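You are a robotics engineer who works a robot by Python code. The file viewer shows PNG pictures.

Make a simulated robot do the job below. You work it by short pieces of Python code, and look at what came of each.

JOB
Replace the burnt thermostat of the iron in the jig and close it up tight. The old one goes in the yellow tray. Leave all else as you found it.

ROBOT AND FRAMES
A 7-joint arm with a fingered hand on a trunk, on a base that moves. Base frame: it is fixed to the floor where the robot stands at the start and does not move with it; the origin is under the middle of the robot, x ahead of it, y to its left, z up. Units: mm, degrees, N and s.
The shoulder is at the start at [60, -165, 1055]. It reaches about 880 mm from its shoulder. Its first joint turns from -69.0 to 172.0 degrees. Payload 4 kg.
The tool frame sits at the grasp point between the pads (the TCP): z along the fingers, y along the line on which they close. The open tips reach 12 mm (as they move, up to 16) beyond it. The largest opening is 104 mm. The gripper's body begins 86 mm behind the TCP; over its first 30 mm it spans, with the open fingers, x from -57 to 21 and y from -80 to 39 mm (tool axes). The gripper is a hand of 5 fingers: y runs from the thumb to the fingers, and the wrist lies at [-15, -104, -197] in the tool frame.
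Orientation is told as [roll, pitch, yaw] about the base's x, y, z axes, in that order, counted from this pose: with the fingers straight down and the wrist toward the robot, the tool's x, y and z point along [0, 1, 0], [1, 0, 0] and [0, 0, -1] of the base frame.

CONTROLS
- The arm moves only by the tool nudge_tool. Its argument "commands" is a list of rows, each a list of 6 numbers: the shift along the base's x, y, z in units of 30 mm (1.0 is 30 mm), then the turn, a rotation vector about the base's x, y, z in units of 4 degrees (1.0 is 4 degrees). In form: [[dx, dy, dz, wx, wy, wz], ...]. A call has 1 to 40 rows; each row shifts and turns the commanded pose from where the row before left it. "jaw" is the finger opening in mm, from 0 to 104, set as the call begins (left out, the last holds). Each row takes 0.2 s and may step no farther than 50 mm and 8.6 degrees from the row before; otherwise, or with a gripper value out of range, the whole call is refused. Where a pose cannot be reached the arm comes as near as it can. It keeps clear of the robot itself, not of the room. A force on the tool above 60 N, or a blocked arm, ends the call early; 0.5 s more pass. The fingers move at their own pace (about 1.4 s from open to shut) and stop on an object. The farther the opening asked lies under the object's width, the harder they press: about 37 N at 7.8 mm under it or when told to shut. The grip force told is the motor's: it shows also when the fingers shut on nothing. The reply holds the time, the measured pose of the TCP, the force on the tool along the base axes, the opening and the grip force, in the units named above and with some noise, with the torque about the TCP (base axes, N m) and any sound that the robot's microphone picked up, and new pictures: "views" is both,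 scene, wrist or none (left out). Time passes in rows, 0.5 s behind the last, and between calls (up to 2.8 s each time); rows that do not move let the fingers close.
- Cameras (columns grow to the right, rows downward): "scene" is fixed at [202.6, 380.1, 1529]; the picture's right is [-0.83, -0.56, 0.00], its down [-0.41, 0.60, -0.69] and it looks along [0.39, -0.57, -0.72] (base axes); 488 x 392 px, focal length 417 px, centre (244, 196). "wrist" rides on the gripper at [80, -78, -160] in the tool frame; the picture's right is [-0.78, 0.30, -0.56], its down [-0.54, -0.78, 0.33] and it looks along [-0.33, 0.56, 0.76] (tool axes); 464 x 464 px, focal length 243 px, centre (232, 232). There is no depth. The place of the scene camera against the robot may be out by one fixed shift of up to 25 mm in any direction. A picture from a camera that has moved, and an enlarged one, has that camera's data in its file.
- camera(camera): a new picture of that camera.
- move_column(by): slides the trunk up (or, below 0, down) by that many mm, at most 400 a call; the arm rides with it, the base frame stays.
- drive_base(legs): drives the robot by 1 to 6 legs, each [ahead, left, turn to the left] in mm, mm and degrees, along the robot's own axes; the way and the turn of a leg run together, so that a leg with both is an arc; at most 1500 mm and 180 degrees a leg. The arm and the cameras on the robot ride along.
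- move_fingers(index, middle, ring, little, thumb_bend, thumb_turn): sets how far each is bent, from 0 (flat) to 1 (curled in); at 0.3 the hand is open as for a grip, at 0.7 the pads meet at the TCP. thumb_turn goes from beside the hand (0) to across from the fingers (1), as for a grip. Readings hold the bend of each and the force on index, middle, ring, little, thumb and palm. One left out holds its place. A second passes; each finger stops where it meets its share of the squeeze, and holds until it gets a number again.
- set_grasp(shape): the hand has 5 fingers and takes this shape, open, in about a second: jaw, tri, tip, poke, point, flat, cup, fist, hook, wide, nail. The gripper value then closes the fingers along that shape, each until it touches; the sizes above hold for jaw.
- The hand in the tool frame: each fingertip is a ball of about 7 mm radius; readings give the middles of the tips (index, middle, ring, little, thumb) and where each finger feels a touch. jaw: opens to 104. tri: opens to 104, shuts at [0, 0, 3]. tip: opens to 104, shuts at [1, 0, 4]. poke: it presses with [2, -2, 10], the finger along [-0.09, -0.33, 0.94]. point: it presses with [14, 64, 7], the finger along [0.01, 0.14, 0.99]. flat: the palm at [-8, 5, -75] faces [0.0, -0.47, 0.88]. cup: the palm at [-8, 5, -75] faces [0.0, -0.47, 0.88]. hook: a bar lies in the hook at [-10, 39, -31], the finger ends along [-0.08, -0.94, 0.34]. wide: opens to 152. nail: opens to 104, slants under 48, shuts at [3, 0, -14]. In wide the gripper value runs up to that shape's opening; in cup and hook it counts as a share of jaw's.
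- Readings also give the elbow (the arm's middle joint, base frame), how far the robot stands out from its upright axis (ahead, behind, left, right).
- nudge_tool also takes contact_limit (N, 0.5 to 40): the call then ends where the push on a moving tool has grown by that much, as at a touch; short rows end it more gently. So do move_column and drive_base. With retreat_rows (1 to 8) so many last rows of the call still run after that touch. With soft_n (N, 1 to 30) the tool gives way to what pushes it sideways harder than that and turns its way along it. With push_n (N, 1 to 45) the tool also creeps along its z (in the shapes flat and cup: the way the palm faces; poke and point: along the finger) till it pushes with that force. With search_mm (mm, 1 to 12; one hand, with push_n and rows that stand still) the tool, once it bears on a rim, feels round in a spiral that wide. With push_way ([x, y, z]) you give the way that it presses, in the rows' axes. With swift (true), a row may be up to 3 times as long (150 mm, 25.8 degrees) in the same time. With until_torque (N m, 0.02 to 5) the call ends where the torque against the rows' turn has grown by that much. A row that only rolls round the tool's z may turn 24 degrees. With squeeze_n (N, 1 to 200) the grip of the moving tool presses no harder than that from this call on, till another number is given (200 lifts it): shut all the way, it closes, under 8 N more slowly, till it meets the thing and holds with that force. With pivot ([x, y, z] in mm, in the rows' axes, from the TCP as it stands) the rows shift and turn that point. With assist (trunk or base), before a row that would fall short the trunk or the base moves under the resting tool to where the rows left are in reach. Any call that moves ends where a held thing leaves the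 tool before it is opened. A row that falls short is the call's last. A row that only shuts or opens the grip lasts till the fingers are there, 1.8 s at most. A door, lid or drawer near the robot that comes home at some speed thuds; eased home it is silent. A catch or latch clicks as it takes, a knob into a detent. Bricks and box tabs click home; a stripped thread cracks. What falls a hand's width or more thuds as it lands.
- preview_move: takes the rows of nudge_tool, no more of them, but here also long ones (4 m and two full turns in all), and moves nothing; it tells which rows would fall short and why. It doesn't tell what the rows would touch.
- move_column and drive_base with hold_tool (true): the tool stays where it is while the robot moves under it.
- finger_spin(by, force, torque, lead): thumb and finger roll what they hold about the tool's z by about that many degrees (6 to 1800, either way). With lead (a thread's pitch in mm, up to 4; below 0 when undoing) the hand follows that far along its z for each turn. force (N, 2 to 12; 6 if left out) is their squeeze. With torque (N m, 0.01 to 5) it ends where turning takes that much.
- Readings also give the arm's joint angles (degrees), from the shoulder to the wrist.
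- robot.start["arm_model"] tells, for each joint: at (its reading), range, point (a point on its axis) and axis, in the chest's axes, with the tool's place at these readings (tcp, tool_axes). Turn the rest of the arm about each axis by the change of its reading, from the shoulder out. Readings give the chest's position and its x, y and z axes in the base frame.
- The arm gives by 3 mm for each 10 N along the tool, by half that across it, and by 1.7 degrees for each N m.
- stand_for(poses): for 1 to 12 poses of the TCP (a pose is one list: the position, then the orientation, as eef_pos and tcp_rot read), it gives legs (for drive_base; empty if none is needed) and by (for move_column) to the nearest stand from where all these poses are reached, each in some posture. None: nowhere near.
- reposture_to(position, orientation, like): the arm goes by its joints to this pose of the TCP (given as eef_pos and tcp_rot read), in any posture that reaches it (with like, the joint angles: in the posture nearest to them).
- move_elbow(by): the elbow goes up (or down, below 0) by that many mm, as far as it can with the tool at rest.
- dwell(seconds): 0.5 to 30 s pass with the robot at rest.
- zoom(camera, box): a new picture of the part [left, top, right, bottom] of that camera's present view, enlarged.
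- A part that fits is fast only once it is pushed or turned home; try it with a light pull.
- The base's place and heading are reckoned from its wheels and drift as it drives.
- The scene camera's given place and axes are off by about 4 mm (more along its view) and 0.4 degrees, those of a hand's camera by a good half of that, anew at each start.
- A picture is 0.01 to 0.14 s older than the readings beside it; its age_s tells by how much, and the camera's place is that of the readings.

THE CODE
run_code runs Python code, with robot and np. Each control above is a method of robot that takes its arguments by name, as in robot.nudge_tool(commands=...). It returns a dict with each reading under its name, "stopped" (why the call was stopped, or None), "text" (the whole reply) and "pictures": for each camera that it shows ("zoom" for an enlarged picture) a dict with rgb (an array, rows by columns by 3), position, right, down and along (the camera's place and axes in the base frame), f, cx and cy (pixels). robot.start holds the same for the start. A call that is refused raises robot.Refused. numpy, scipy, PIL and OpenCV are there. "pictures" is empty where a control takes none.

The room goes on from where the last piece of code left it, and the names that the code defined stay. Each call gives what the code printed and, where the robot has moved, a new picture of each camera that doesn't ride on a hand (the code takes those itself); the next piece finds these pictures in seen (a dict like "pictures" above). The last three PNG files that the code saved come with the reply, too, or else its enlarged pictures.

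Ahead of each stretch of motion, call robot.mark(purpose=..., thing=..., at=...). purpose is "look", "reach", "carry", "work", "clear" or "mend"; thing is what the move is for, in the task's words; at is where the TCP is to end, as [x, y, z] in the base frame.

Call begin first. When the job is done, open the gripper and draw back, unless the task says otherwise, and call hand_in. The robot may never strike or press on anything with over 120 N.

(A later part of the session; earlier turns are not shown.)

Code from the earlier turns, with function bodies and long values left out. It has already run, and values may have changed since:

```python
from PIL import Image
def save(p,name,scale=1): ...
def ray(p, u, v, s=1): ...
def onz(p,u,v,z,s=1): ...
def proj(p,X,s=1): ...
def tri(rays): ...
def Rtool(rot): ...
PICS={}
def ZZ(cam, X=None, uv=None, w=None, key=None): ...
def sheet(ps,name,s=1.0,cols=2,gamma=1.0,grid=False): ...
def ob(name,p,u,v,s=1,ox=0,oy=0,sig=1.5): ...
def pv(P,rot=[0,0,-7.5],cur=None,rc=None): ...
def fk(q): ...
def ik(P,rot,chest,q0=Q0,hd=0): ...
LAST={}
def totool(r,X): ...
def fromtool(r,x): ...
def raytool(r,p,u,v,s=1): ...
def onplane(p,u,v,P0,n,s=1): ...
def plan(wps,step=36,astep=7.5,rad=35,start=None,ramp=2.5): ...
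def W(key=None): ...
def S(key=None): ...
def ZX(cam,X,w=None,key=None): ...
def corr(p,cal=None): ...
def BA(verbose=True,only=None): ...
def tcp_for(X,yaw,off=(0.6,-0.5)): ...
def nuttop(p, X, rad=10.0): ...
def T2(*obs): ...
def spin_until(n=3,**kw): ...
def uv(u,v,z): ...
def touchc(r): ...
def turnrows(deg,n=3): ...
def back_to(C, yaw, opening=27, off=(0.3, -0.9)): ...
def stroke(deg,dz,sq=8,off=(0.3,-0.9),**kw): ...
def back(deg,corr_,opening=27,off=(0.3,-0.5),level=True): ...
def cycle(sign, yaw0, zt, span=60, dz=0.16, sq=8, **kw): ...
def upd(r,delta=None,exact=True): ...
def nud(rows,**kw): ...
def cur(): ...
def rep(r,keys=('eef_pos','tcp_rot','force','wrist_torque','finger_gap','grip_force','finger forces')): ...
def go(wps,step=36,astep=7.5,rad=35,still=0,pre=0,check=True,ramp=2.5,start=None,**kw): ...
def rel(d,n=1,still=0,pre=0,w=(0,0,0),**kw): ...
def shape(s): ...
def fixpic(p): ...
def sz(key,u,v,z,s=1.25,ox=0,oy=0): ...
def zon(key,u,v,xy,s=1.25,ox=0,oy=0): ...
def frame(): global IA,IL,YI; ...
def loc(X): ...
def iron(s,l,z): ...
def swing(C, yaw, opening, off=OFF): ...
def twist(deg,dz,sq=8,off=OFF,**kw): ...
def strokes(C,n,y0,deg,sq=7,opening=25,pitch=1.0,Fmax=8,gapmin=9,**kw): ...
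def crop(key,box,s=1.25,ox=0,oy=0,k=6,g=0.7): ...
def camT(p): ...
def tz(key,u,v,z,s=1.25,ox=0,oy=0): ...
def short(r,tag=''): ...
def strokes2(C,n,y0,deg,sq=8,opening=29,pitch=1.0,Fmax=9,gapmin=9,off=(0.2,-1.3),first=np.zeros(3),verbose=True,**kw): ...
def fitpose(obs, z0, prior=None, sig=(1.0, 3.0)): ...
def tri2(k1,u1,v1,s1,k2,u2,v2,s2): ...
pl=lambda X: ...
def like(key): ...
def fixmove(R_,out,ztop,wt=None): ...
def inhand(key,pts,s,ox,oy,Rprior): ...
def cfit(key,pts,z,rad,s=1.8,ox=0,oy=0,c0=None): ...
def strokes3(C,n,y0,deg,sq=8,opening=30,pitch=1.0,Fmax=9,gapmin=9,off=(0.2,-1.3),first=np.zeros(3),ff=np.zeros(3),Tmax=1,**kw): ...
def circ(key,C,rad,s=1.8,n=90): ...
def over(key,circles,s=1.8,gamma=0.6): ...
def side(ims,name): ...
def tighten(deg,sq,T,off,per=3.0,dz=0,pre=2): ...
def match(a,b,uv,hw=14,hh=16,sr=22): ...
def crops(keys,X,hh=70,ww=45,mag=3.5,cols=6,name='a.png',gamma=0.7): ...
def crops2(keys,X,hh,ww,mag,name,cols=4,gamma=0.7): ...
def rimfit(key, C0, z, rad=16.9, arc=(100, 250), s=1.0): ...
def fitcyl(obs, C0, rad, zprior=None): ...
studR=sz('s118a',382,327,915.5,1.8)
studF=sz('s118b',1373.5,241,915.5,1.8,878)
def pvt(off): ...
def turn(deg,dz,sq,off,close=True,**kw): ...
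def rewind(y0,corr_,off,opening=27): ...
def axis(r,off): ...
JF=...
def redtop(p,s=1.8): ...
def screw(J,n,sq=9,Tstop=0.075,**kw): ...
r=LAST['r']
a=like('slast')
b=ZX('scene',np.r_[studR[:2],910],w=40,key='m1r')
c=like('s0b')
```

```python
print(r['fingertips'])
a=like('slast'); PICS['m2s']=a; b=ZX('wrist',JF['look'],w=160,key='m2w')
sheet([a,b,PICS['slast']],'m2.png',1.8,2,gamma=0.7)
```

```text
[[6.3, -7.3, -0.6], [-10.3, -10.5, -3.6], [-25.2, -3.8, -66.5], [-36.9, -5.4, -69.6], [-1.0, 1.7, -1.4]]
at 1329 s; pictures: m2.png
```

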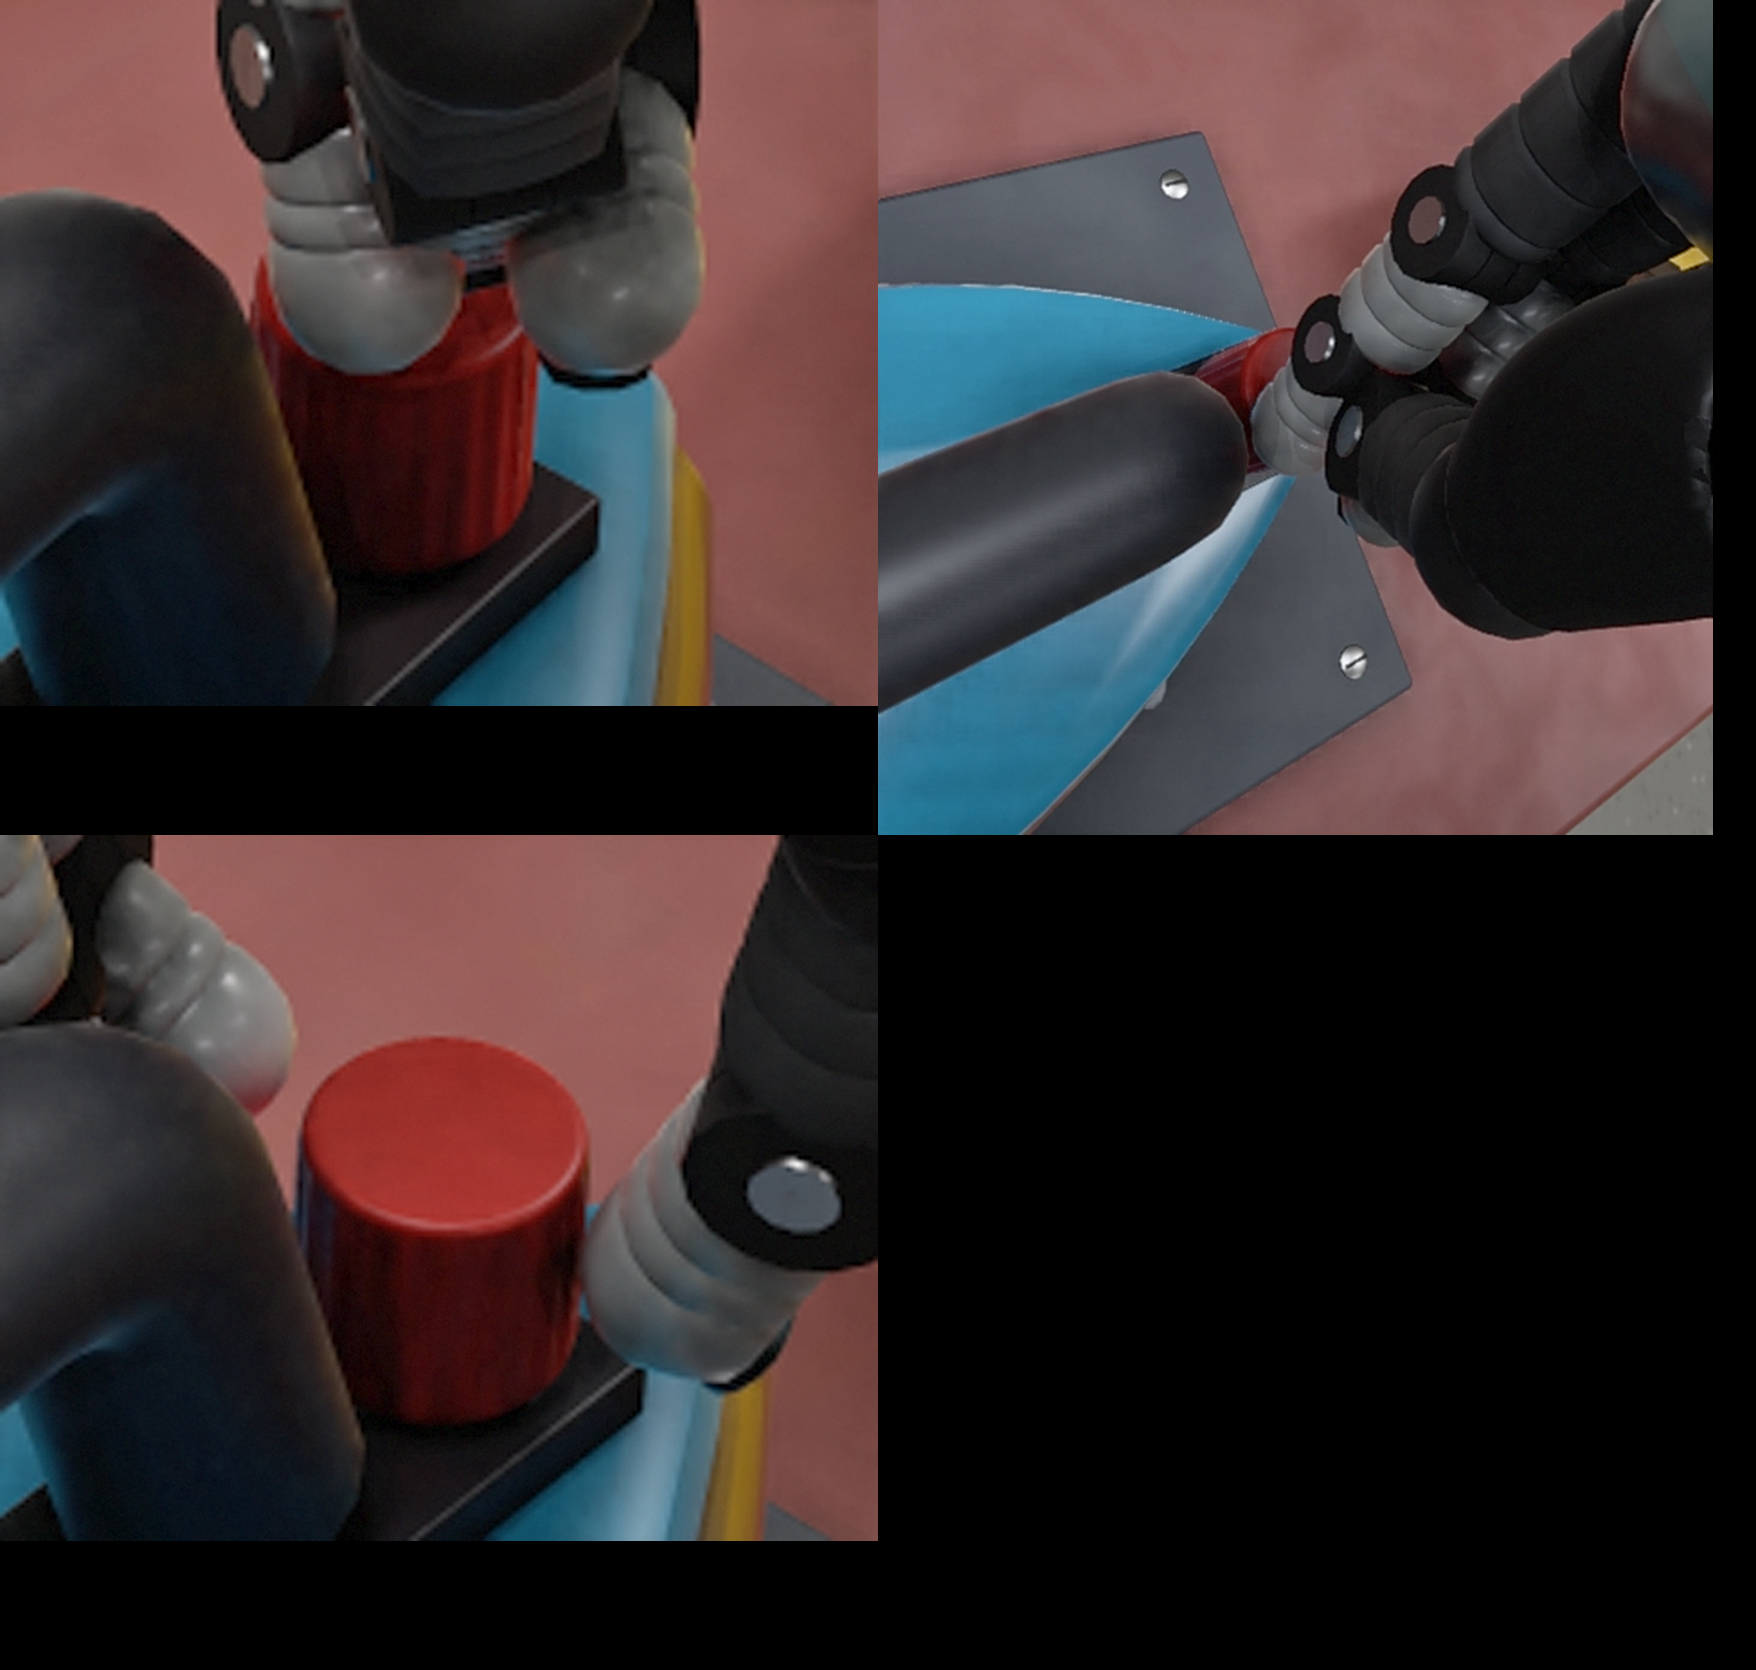

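```python
ON=(0,-1.9)
T=tcp_for([532,-174.9,935],3,ON)
robot.mark(purpose='mend',thing='front cap nut',at=[float(x) for x in np.r_[T[:2],918]])
r=go([np.r_[T,0,0,3]],jaw=29,pre=1,astep=8.4,ramp=1)
print(r['fingertips'])
a=like('slast'); PICS['m3s']=a; b=ZX('wrist',np.array([532,-175,920.]),w=80,key='m3w')
print(redtop(a),redtop(PICS['slast']))
sheet([a,b,PICS['slast']],'m3.png',1.8,2,gamma=0.7)
```

```text
t 1332.5 est [ 534.1 -174.8  934.9] eef_pos=[534.5, -174.8, 934.8] tcp_rot=[0.1, 0.2, 3.2] force=[-0.1, -0.2, 0.3] wrist_torque=[-0.02, 0.04, 0.02] finger_gap=28.9 grip_force=0.1 finger forces=[0.0, 0.0, 0.0, 0.0, 0.0, 0.0]
[[7.9, 20.4, 4.3], [-9.6, 22.1, 4.5], [-25.0, -7.0, -54.9], [-36.0, -8.2, -60.8], [0.1, -23.4, 2.5]]
(np.float64(187.20000000000002), np.float64(255.6), np.float64(543.6)) (np.float64(201.6), np.float64(302.40000000000003), np.float64(588.6))
at 1332 s; pictures: scene, m3.png
```

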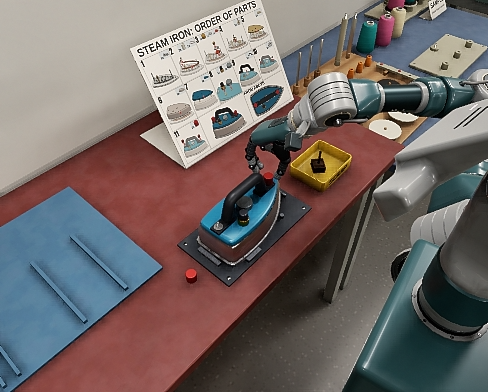

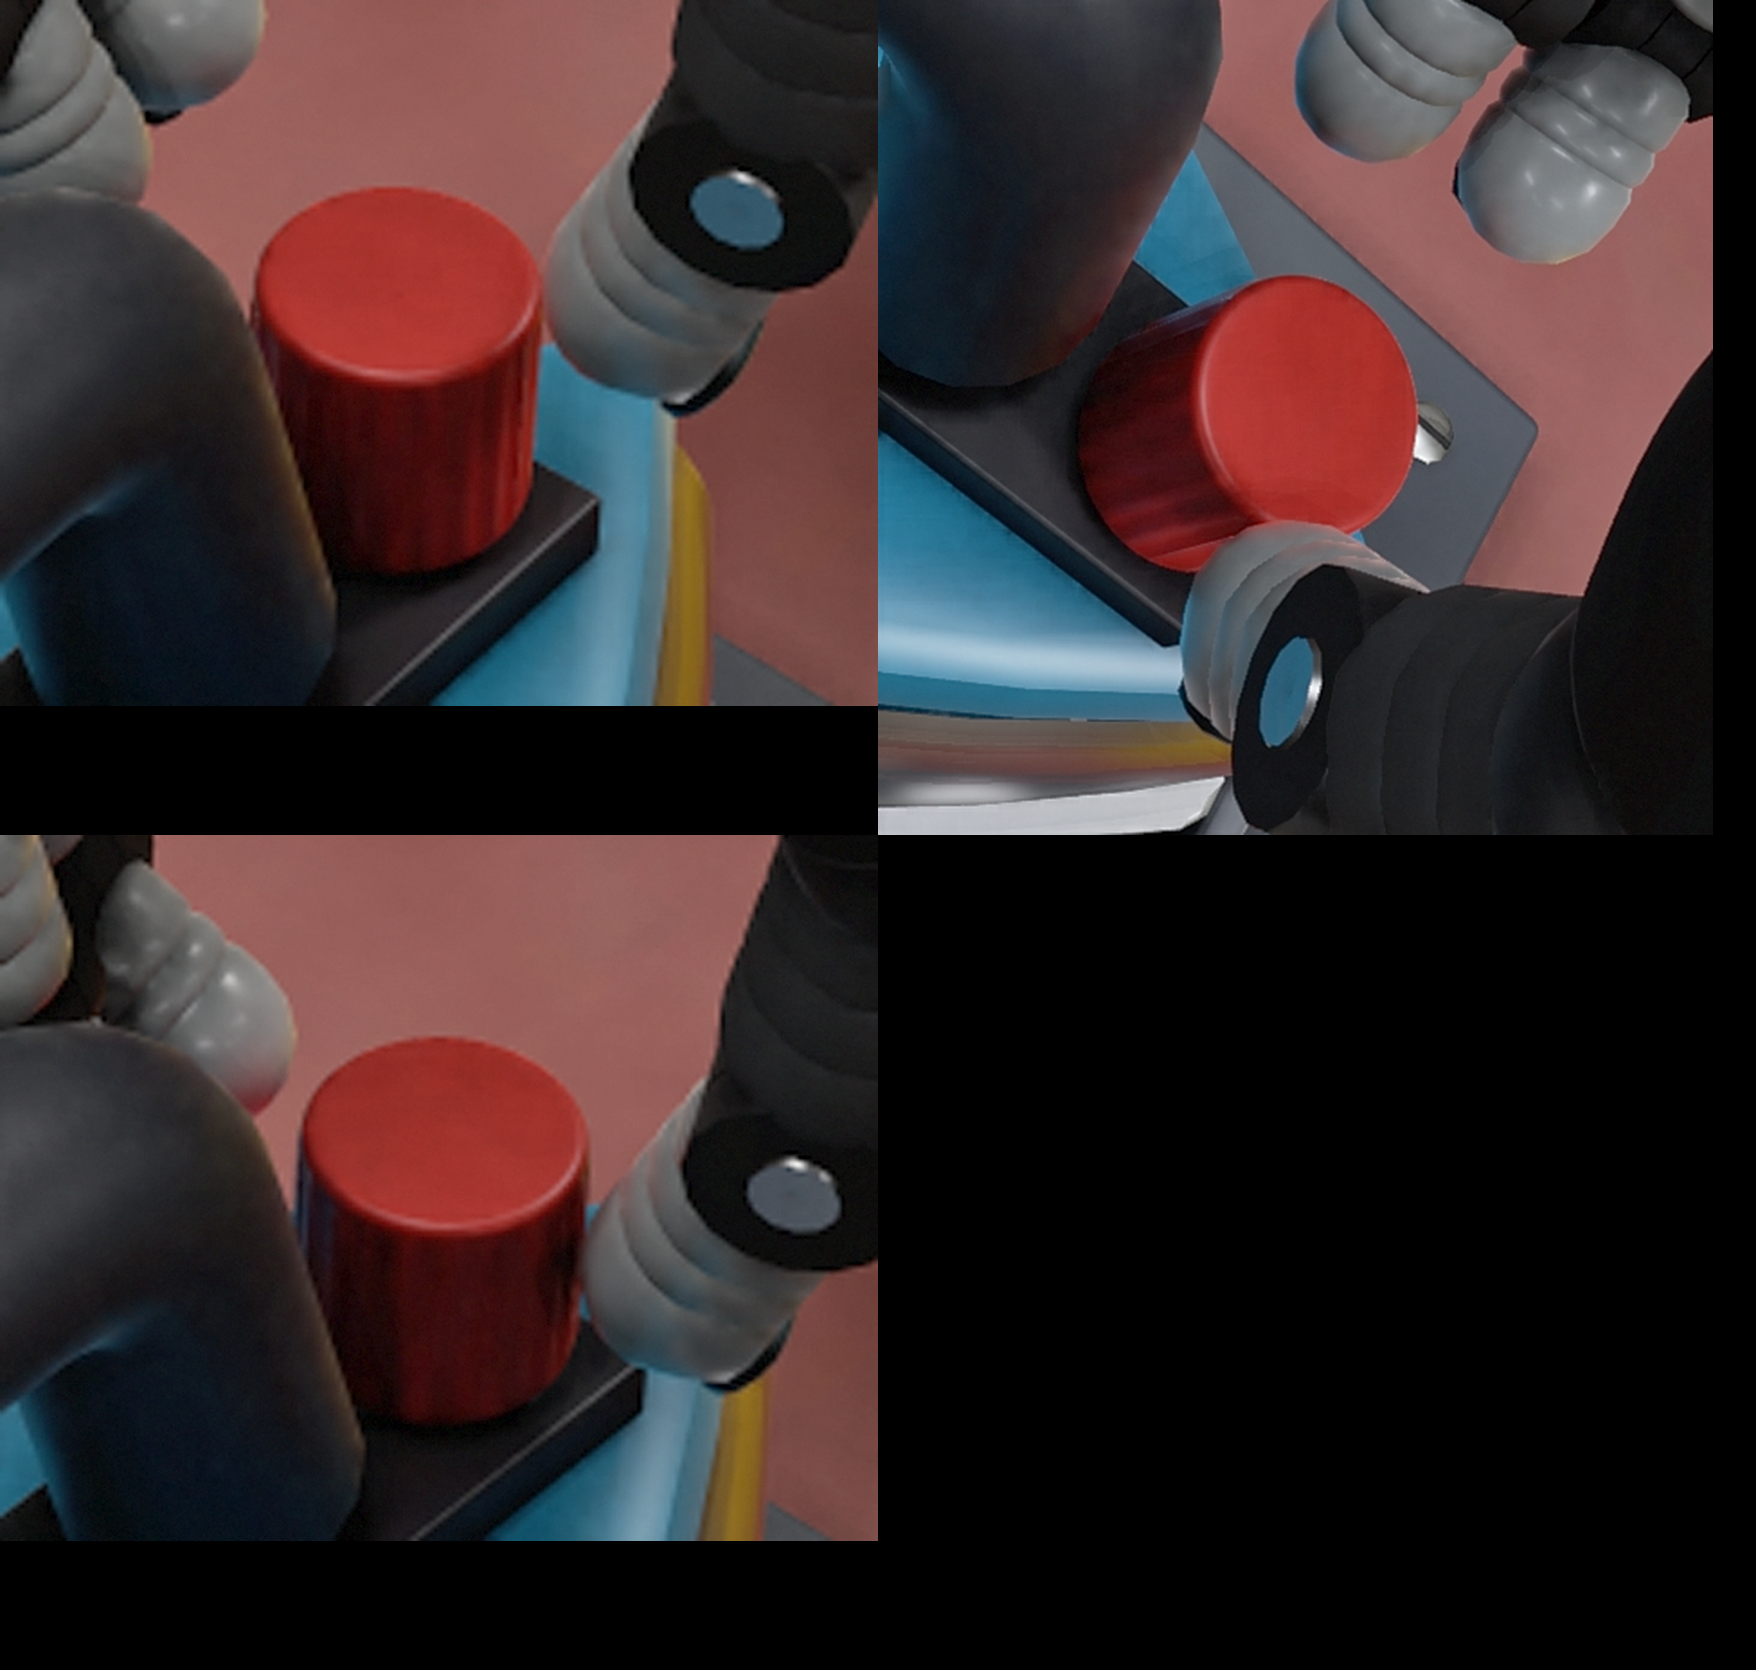

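```python
def redmask(p):
    a=p['rgb'].astype(float); m=(a[...,0]>1.9*a[...,1])&(a[...,0]>1.9*a[...,2])&(a[...,0]>70)&(a[...,1]<0.36*a[...,0])
    return m
ptsW=[(1292,275),(1360,297),(1403,352),(1417,420),(1402,485),(1365,525),(1235,298),(1205,345),(1196,400),(1207,460),(1235,505)]
ptsS=[(399,186),(470,200),(525,238),(542,285),(525,335),(470,375),(405,387),(330,372),(275,335),(255,285),(275,238),(330,200)]
for z in (920,921,922,923,924):
    print(z,cfit('m3w',ptsW,z,None,ox=878),cfit('m3s',ptsS,z,None),cfit('slast',[(u+46,v+15) for u,v in ptsS],z,None))
c=like('s0b'); PICS['m3b']=c
def crop(p,box,s):
    im=Image.fromarray(((p['rgb']/255.)**0.6*255).astype('uint8')).crop(box); return im.resize((im.width*s,im.height*s),Image.BICUBIC)
o=Image.new('RGB',(1680,900))
o.paste(crop(PICS['s0b'],(330,10,470,160),6),(0,0)); o.paste(crop(c,(330,10,470,160),6),(840,0)); o.save('m3c.png')
```

```text
920 [ 533.6 -175.6   10.5] [ 534.1 -177.4   10.5] [ 530.4 -178.    10.5]
921 [ 533.1 -175.2   10.4] [ 533.5 -176.5   10.5] [ 529.9 -177.1   10.5]
922 [ 532.6 -174.7   10.4] [ 533.  -175.6   10.5] [ 529.3 -176.2   10.5]
923 [ 532.1 -174.3   10.3] [ 532.5 -174.7   10.5] [ 528.8 -175.2   10.4]
924 [ 531.7 -173.8   10.3] [ 532.  -173.7   10.5] [ 528.3 -174.3   10.4]
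at 1332 s; pictures: m3c.png
```

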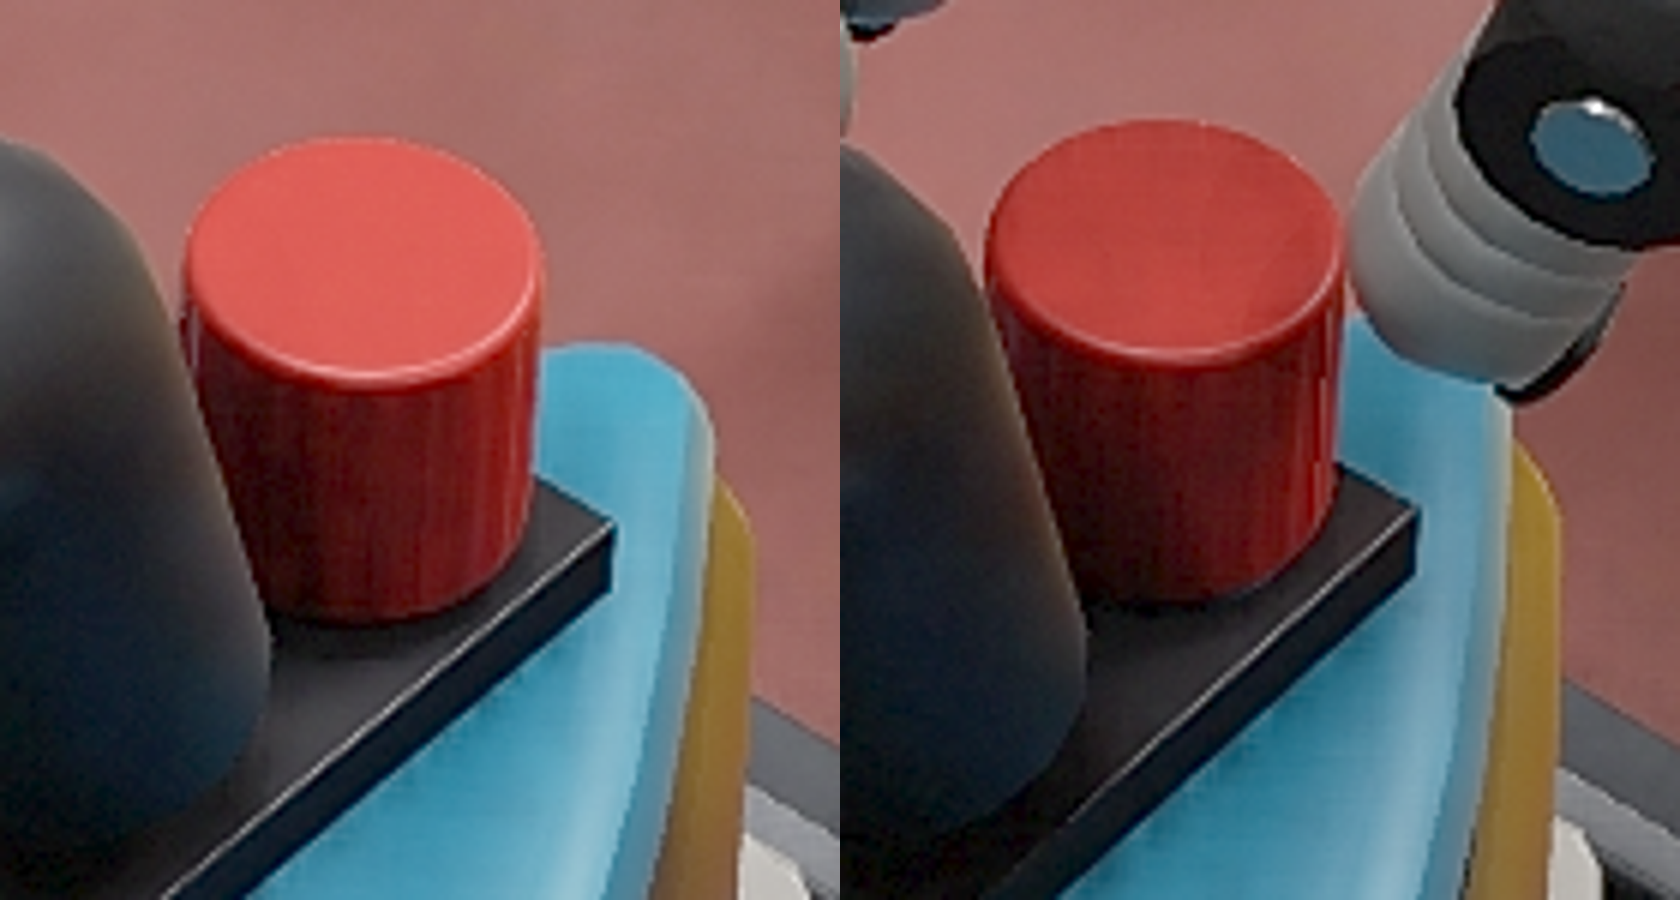

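```python
CF=np.array([531.9,-174.4,916.8])
T=tcp_for(CF,3,ON)
r=go([np.r_[T,0,0,3]],step=7,ramp=1)
b0=ZX('wrist',np.array([532,-174.4,915.]),w=70,key='t0w'); a0=like('slast'); PICS['t0s']=a0
assert np.linalg.norm(r['force'])<2.5
robot.mark(purpose='work',thing='front cap nut',at=[float(x) for x in T])
r=tighten(-24,22,0.15,ON,per=2.0,pre=2); print(r['fingertips'], r.get('touch'), r.get('heard'))
b1=ZX('wrist',np.array([532,-174.4,915.]),w=70,key='t1w'); a1=like('slast'); PICS['t1s']=a1
sheet([a0,b0,a1,b1],'m4.png',1.8,2,gamma=0.6)
```

```text
t 1333.3 est [ 534.4 -174.8  916.6] eef_pos=[535.8, -175.8, 916.0] tcp_rot=[0.2, 0.1, 3.0] force=[0.1, -0.3, -0.5] wrist_torque=[-0.01, 0.03, 0.01] finger_gap=28.9 grip_force=0.1 finger forces=[0.1, 0.1, 0.1, 0.1, 0.0, 0.0]
turned -21.8
t 1337.3 est [ 525.6 -171.2  926.6] eef_pos=[525.6, -171.2, 926.6] tcp_rot=[-0.1, -0.6, -18.8] force=[-17.4, 8.5, 22.8] wrist_torque=[0.08, 0.14, -0.08] finger_gap=0.0 grip_force=22.2 finger forces=[0.1, 0.1, 0.0, 0.0, 61.3, 0.0]
   > touch: [-, -, -, -, [-1.4, -1.0, 4.2]]
   > stopped in row 14: the torque grew by the amount asked; the commanded pose is now the measured one
[[8.1, -5.6, -0.1], [-10.9, -11.6, -3.2], [-24.7, -3.7, -66.2], [-37.2, -5.6, -69.7], [-1.3, -0.4, -1.6]] [None, None, None, None, [-1.4, -1.0, 4.2]] None
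at 1337 s; pictures: scene, m4.png
```

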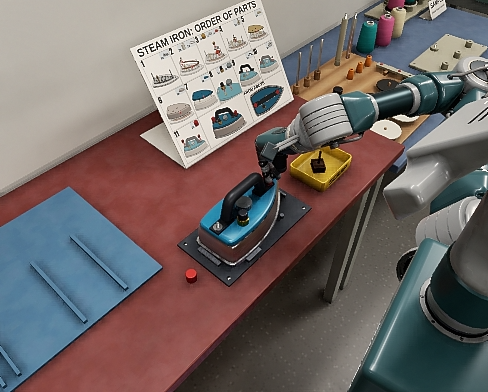

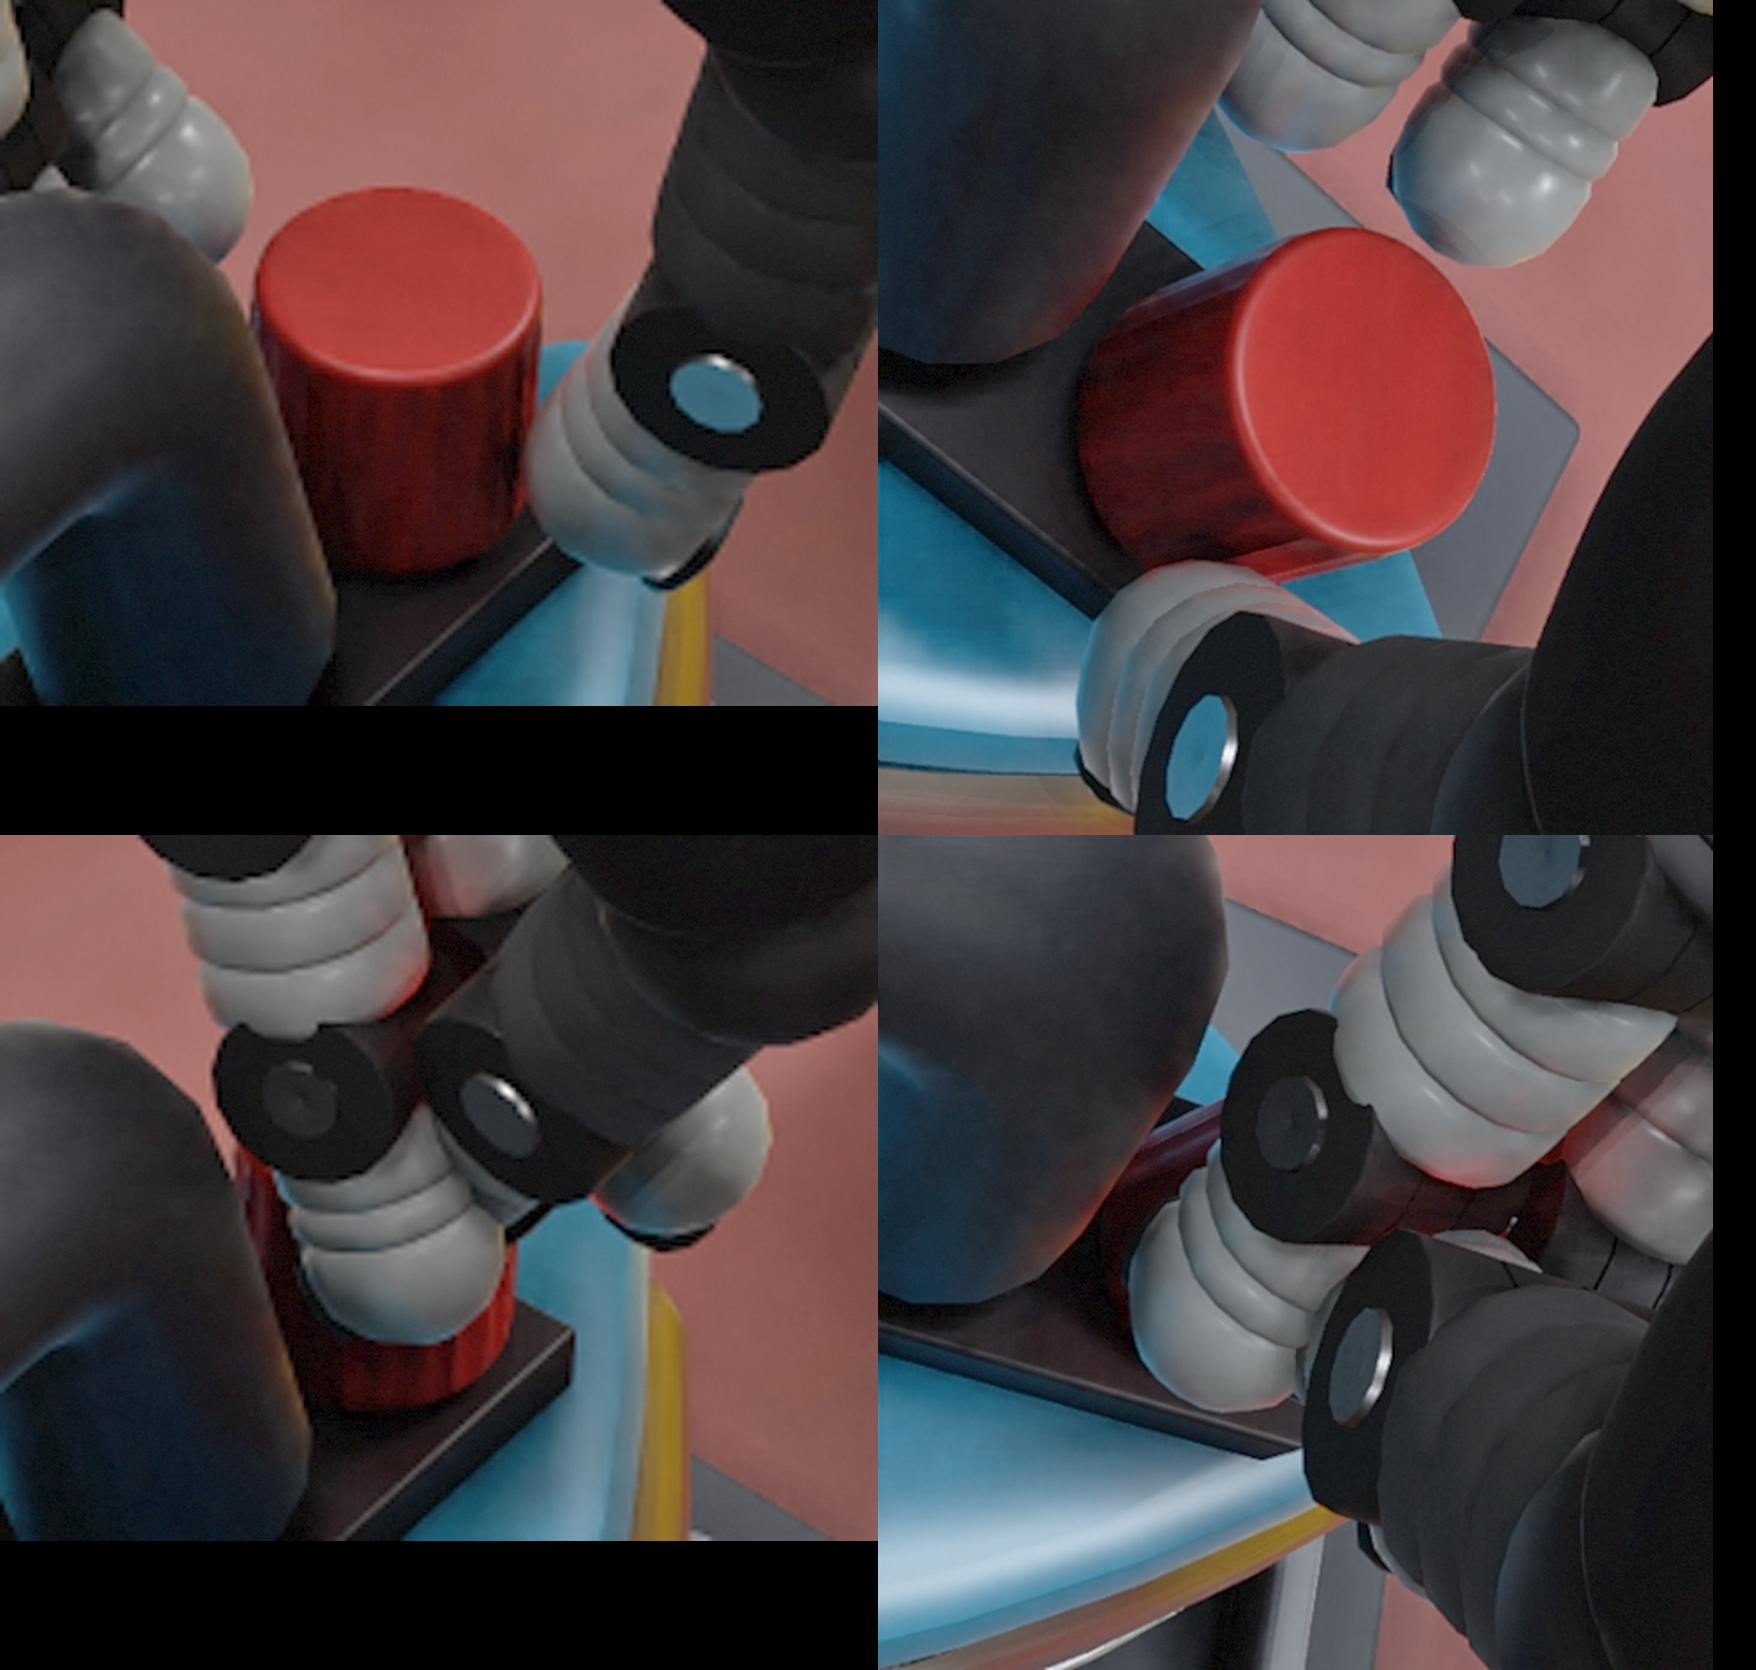

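```python
robot.mark(purpose='mend',thing='front cap nut',at=[528,-172,936])
r=nud([[0,0,3/30,0,0,0],[0,0,4/30,0,0,0],[0,0,4/30,0,0,0],[0,0,3/30,0,0,0]],squeeze_n=6); rep(r); print(r['fingertips'])
a=like('slast'); PICS['m5s']=a
sheet([PICS['t0s'],a],'m5.png',1.8,2,gamma=0.6)
```

```text
t 1338.6 est [ 529.2 -170.9  931.7] eef_pos=[529.7, -170.9, 930.6] tcp_rot=[0.2, 0.0, -18.8] force=[-6.5, 10.3, -1.6] wrist_torque=[0.07, 0.01, 0.04] finger_gap=0.0 grip_force=6.3 finger forces=[19.1, 0.0, 0.1, 0.1, 31.0, 0.1]
   > touch: [[4.0, -1.5, 2.9], -, -, -, [-3.0, -5.0, 2.3]]
[[6.9, -6.1, 0.6], [-8.8, -11.8, -3.1], [-24.7, -3.7, -66.2], [-37.2, -5.6, -69.7], [-1.9, -2.4, -0.1]]
at 1339 s; pictures: scene, m5.png
```

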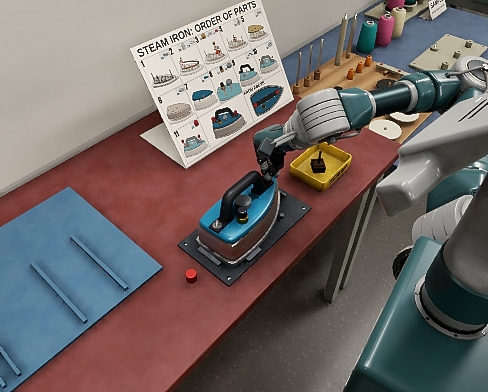

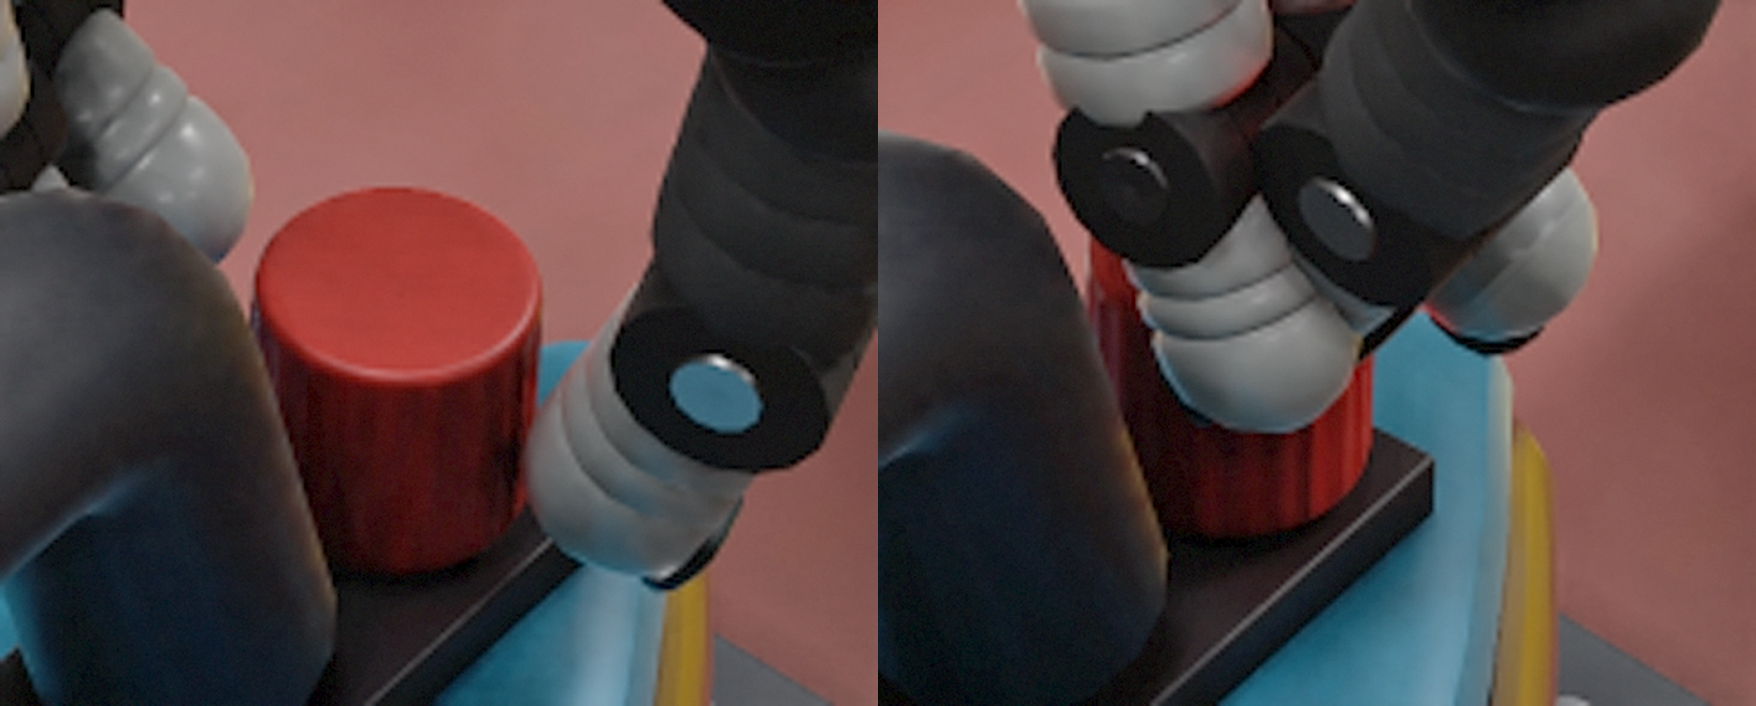

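```python
a=like('m1s2'); b=ZX('wrist',np.array([534,-175,920.]),w=110,key='m6w'); c=like('m1r'); d=like('m1s')
sheet([PICS['m1s2'],a,PICS['m1r'],c],'m6.png',1.8,2,gamma=0.6)
sheet([d,b],'m6b.png',1.8,2,gamma=0.6)
print(LAST['r']['text'])
```

```text
time: 1338.6
eef_pos: [529.7, -170.9, 930.6]
tcp_rot: [0.2, 0.0, -18.8]
force: [-6.5, 10.3, -1.6]
wrist_torque: [0.07, 0.01, 0.04]
finger_gap: 0.0
grip_force: 6.3
shape: tri
bend: [0.73, 0.76, 1.0, 1.0, 0.73, 1.0]
finger forces: [19.1, 0.0, 0.1, 0.1, 31.0, 0.1]
fingertips: [[6.9, -6.1, 0.6], [-8.8, -11.8, -3.1], [-24.7, -3.7, -66.2], [-37.2, -5.6, -69.7], [-1.9, -2.4, -0.1]]
touch: [[4.0, -1.5, 2.9], -, -, -, [-3.0, -5.0, 2.3]]
joint angles: [119.0, 77.3, -104.1, 138.7, -111.7, 87.7, -100.6]
elbow: [253.6, -422.4, 1095.4]
joints allow a turn about the tool's z of: [290.0, -50.0]
trunk travel left (down, up): [-551.0, 359.0]
robot x, y, heading: [112.5, 67.9, 0.2]
stands out: [461.0, 240.0, 240.0, 561.0]
chest position: [111.0, 69.2, 1057.0]
chest axes: [[1.0, 0.0027, -0.0004], [-0.0027, 1.0, 0.0013], [0.0004, -0.0013, 1.0]]
at 1339 s; pictures: m6.png, m6b.png
```

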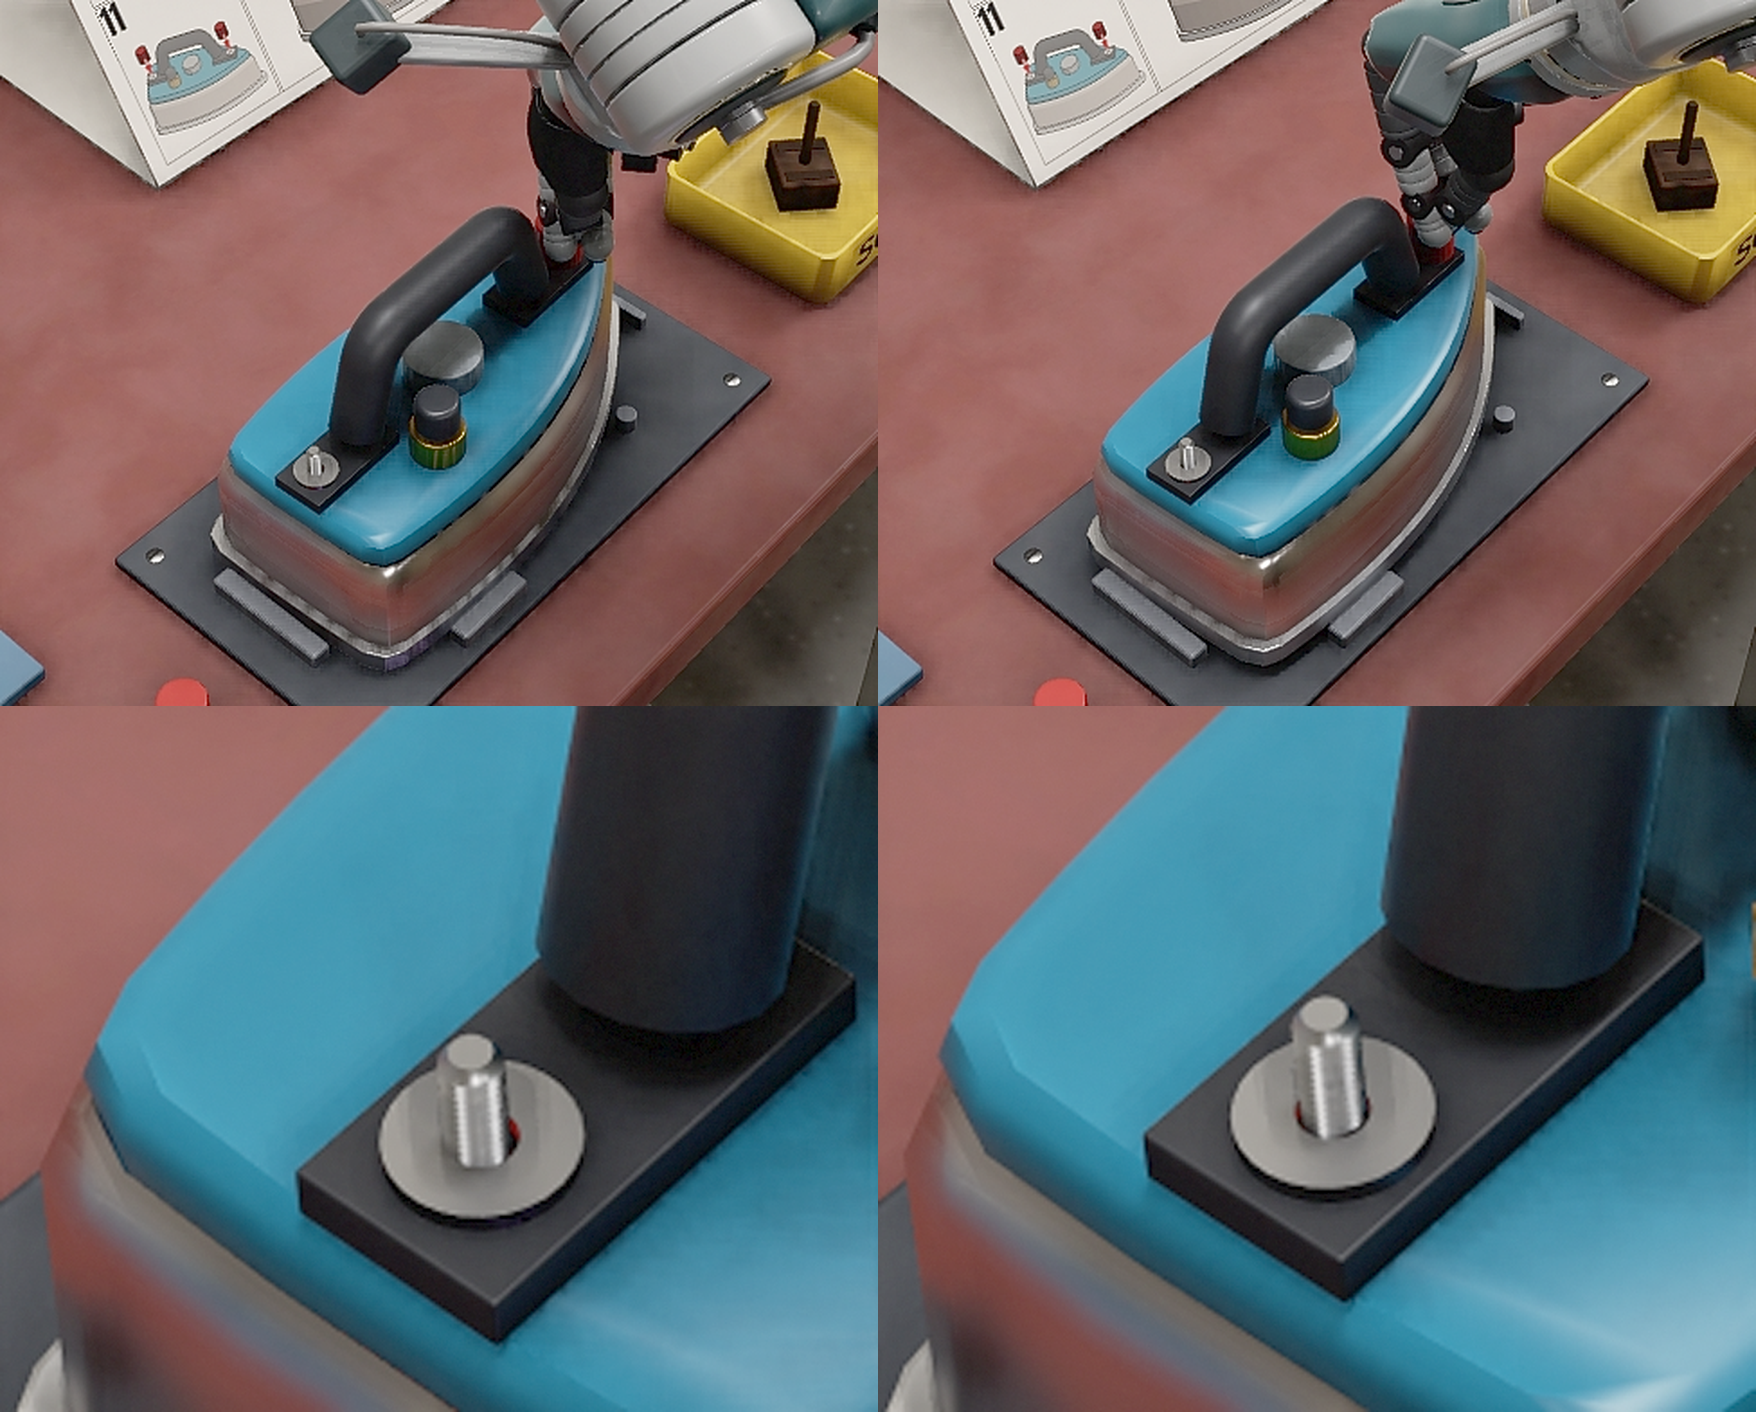

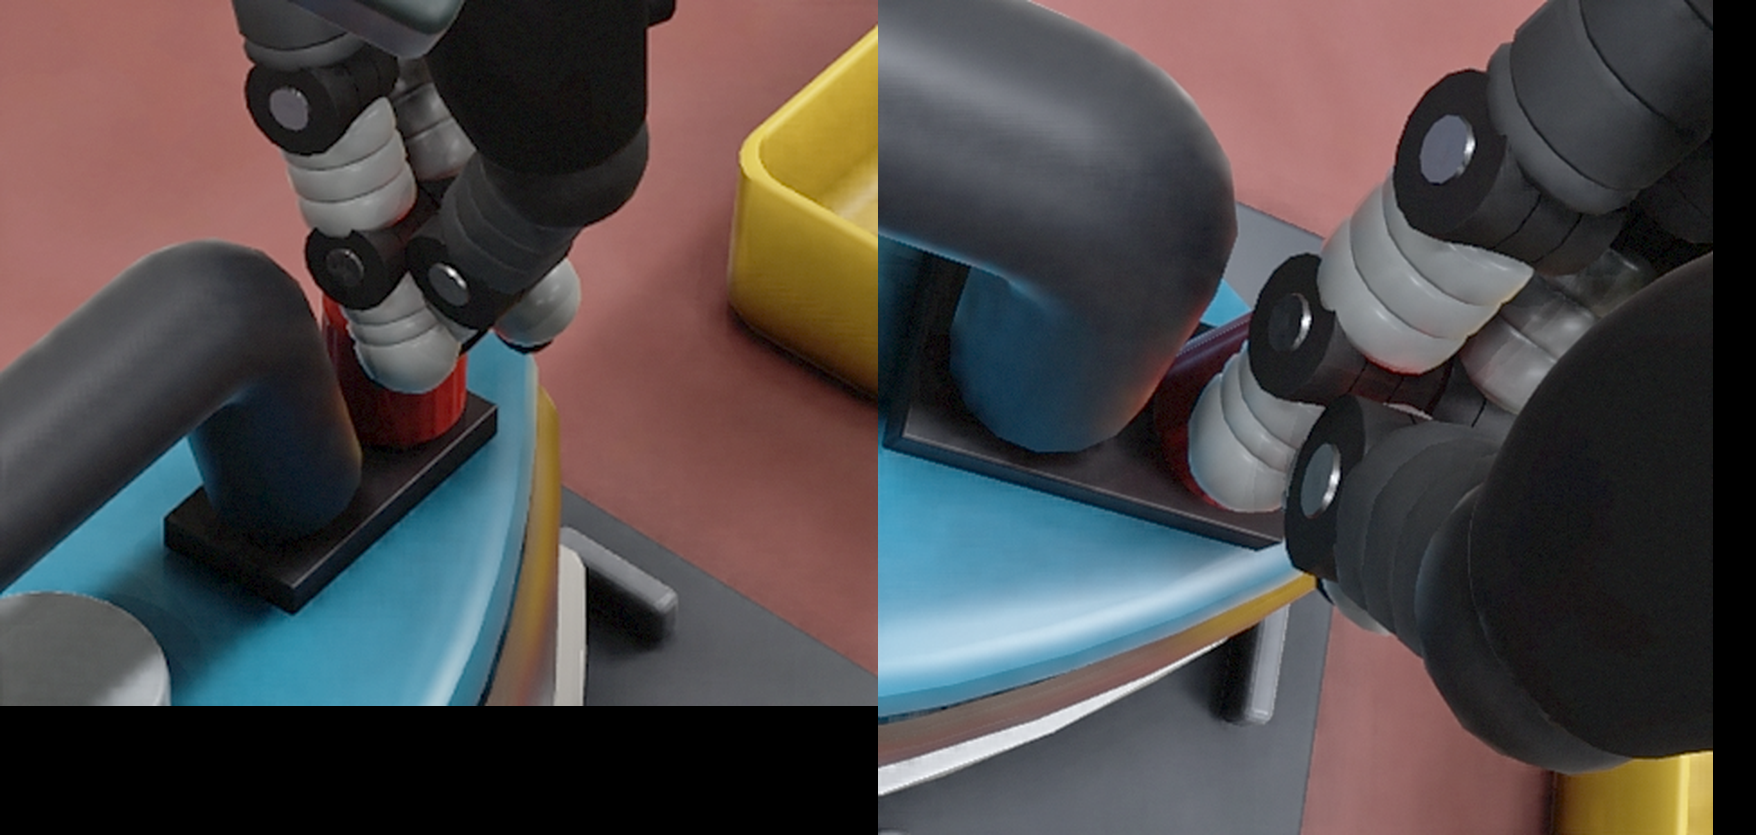

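```python
r=nud([[-1.0/30,1.0/30,1.0/30,0,0,0],[-1.0/30,1.0/30,1.5/30,0,0,0],[-0.7/30,0.5/30,2/30,0,0,0],[0,0,2/30,0,0,0],[0,0,2/30,0,0,0]]); rep(r); print(r['fingertips'], r.get('heard'))
a=like('slast'); c=like('m1r')
sheet([PICS['t0s'],a,PICS['m1r'],c],'m7.png',1.8,2,gamma=0.6)
```

```text
t 1340.6 est [ 530.1 -172.1  940.2] eef_pos=[530.6, -172.6, 940.2] tcp_rot=[-0.1, -0.4, -19.1] force=[0.2, -0.6, 0.3] wrist_torque=[0.04, 0.03, -0.01] finger_gap=0.0 grip_force=6.2 finger forces=[0.0, 0.1, 0.1, 0.0, 0.1, 0.0]
[[7.3, -2.1, 2.8], [-10.1, -8.6, -2.0], [-24.7, -3.7, -66.2], [-37.2, -5.6, -69.7], [-0.7, 1.0, -0.5]] None
at 1341 s; pictures: scene, m7.png
```

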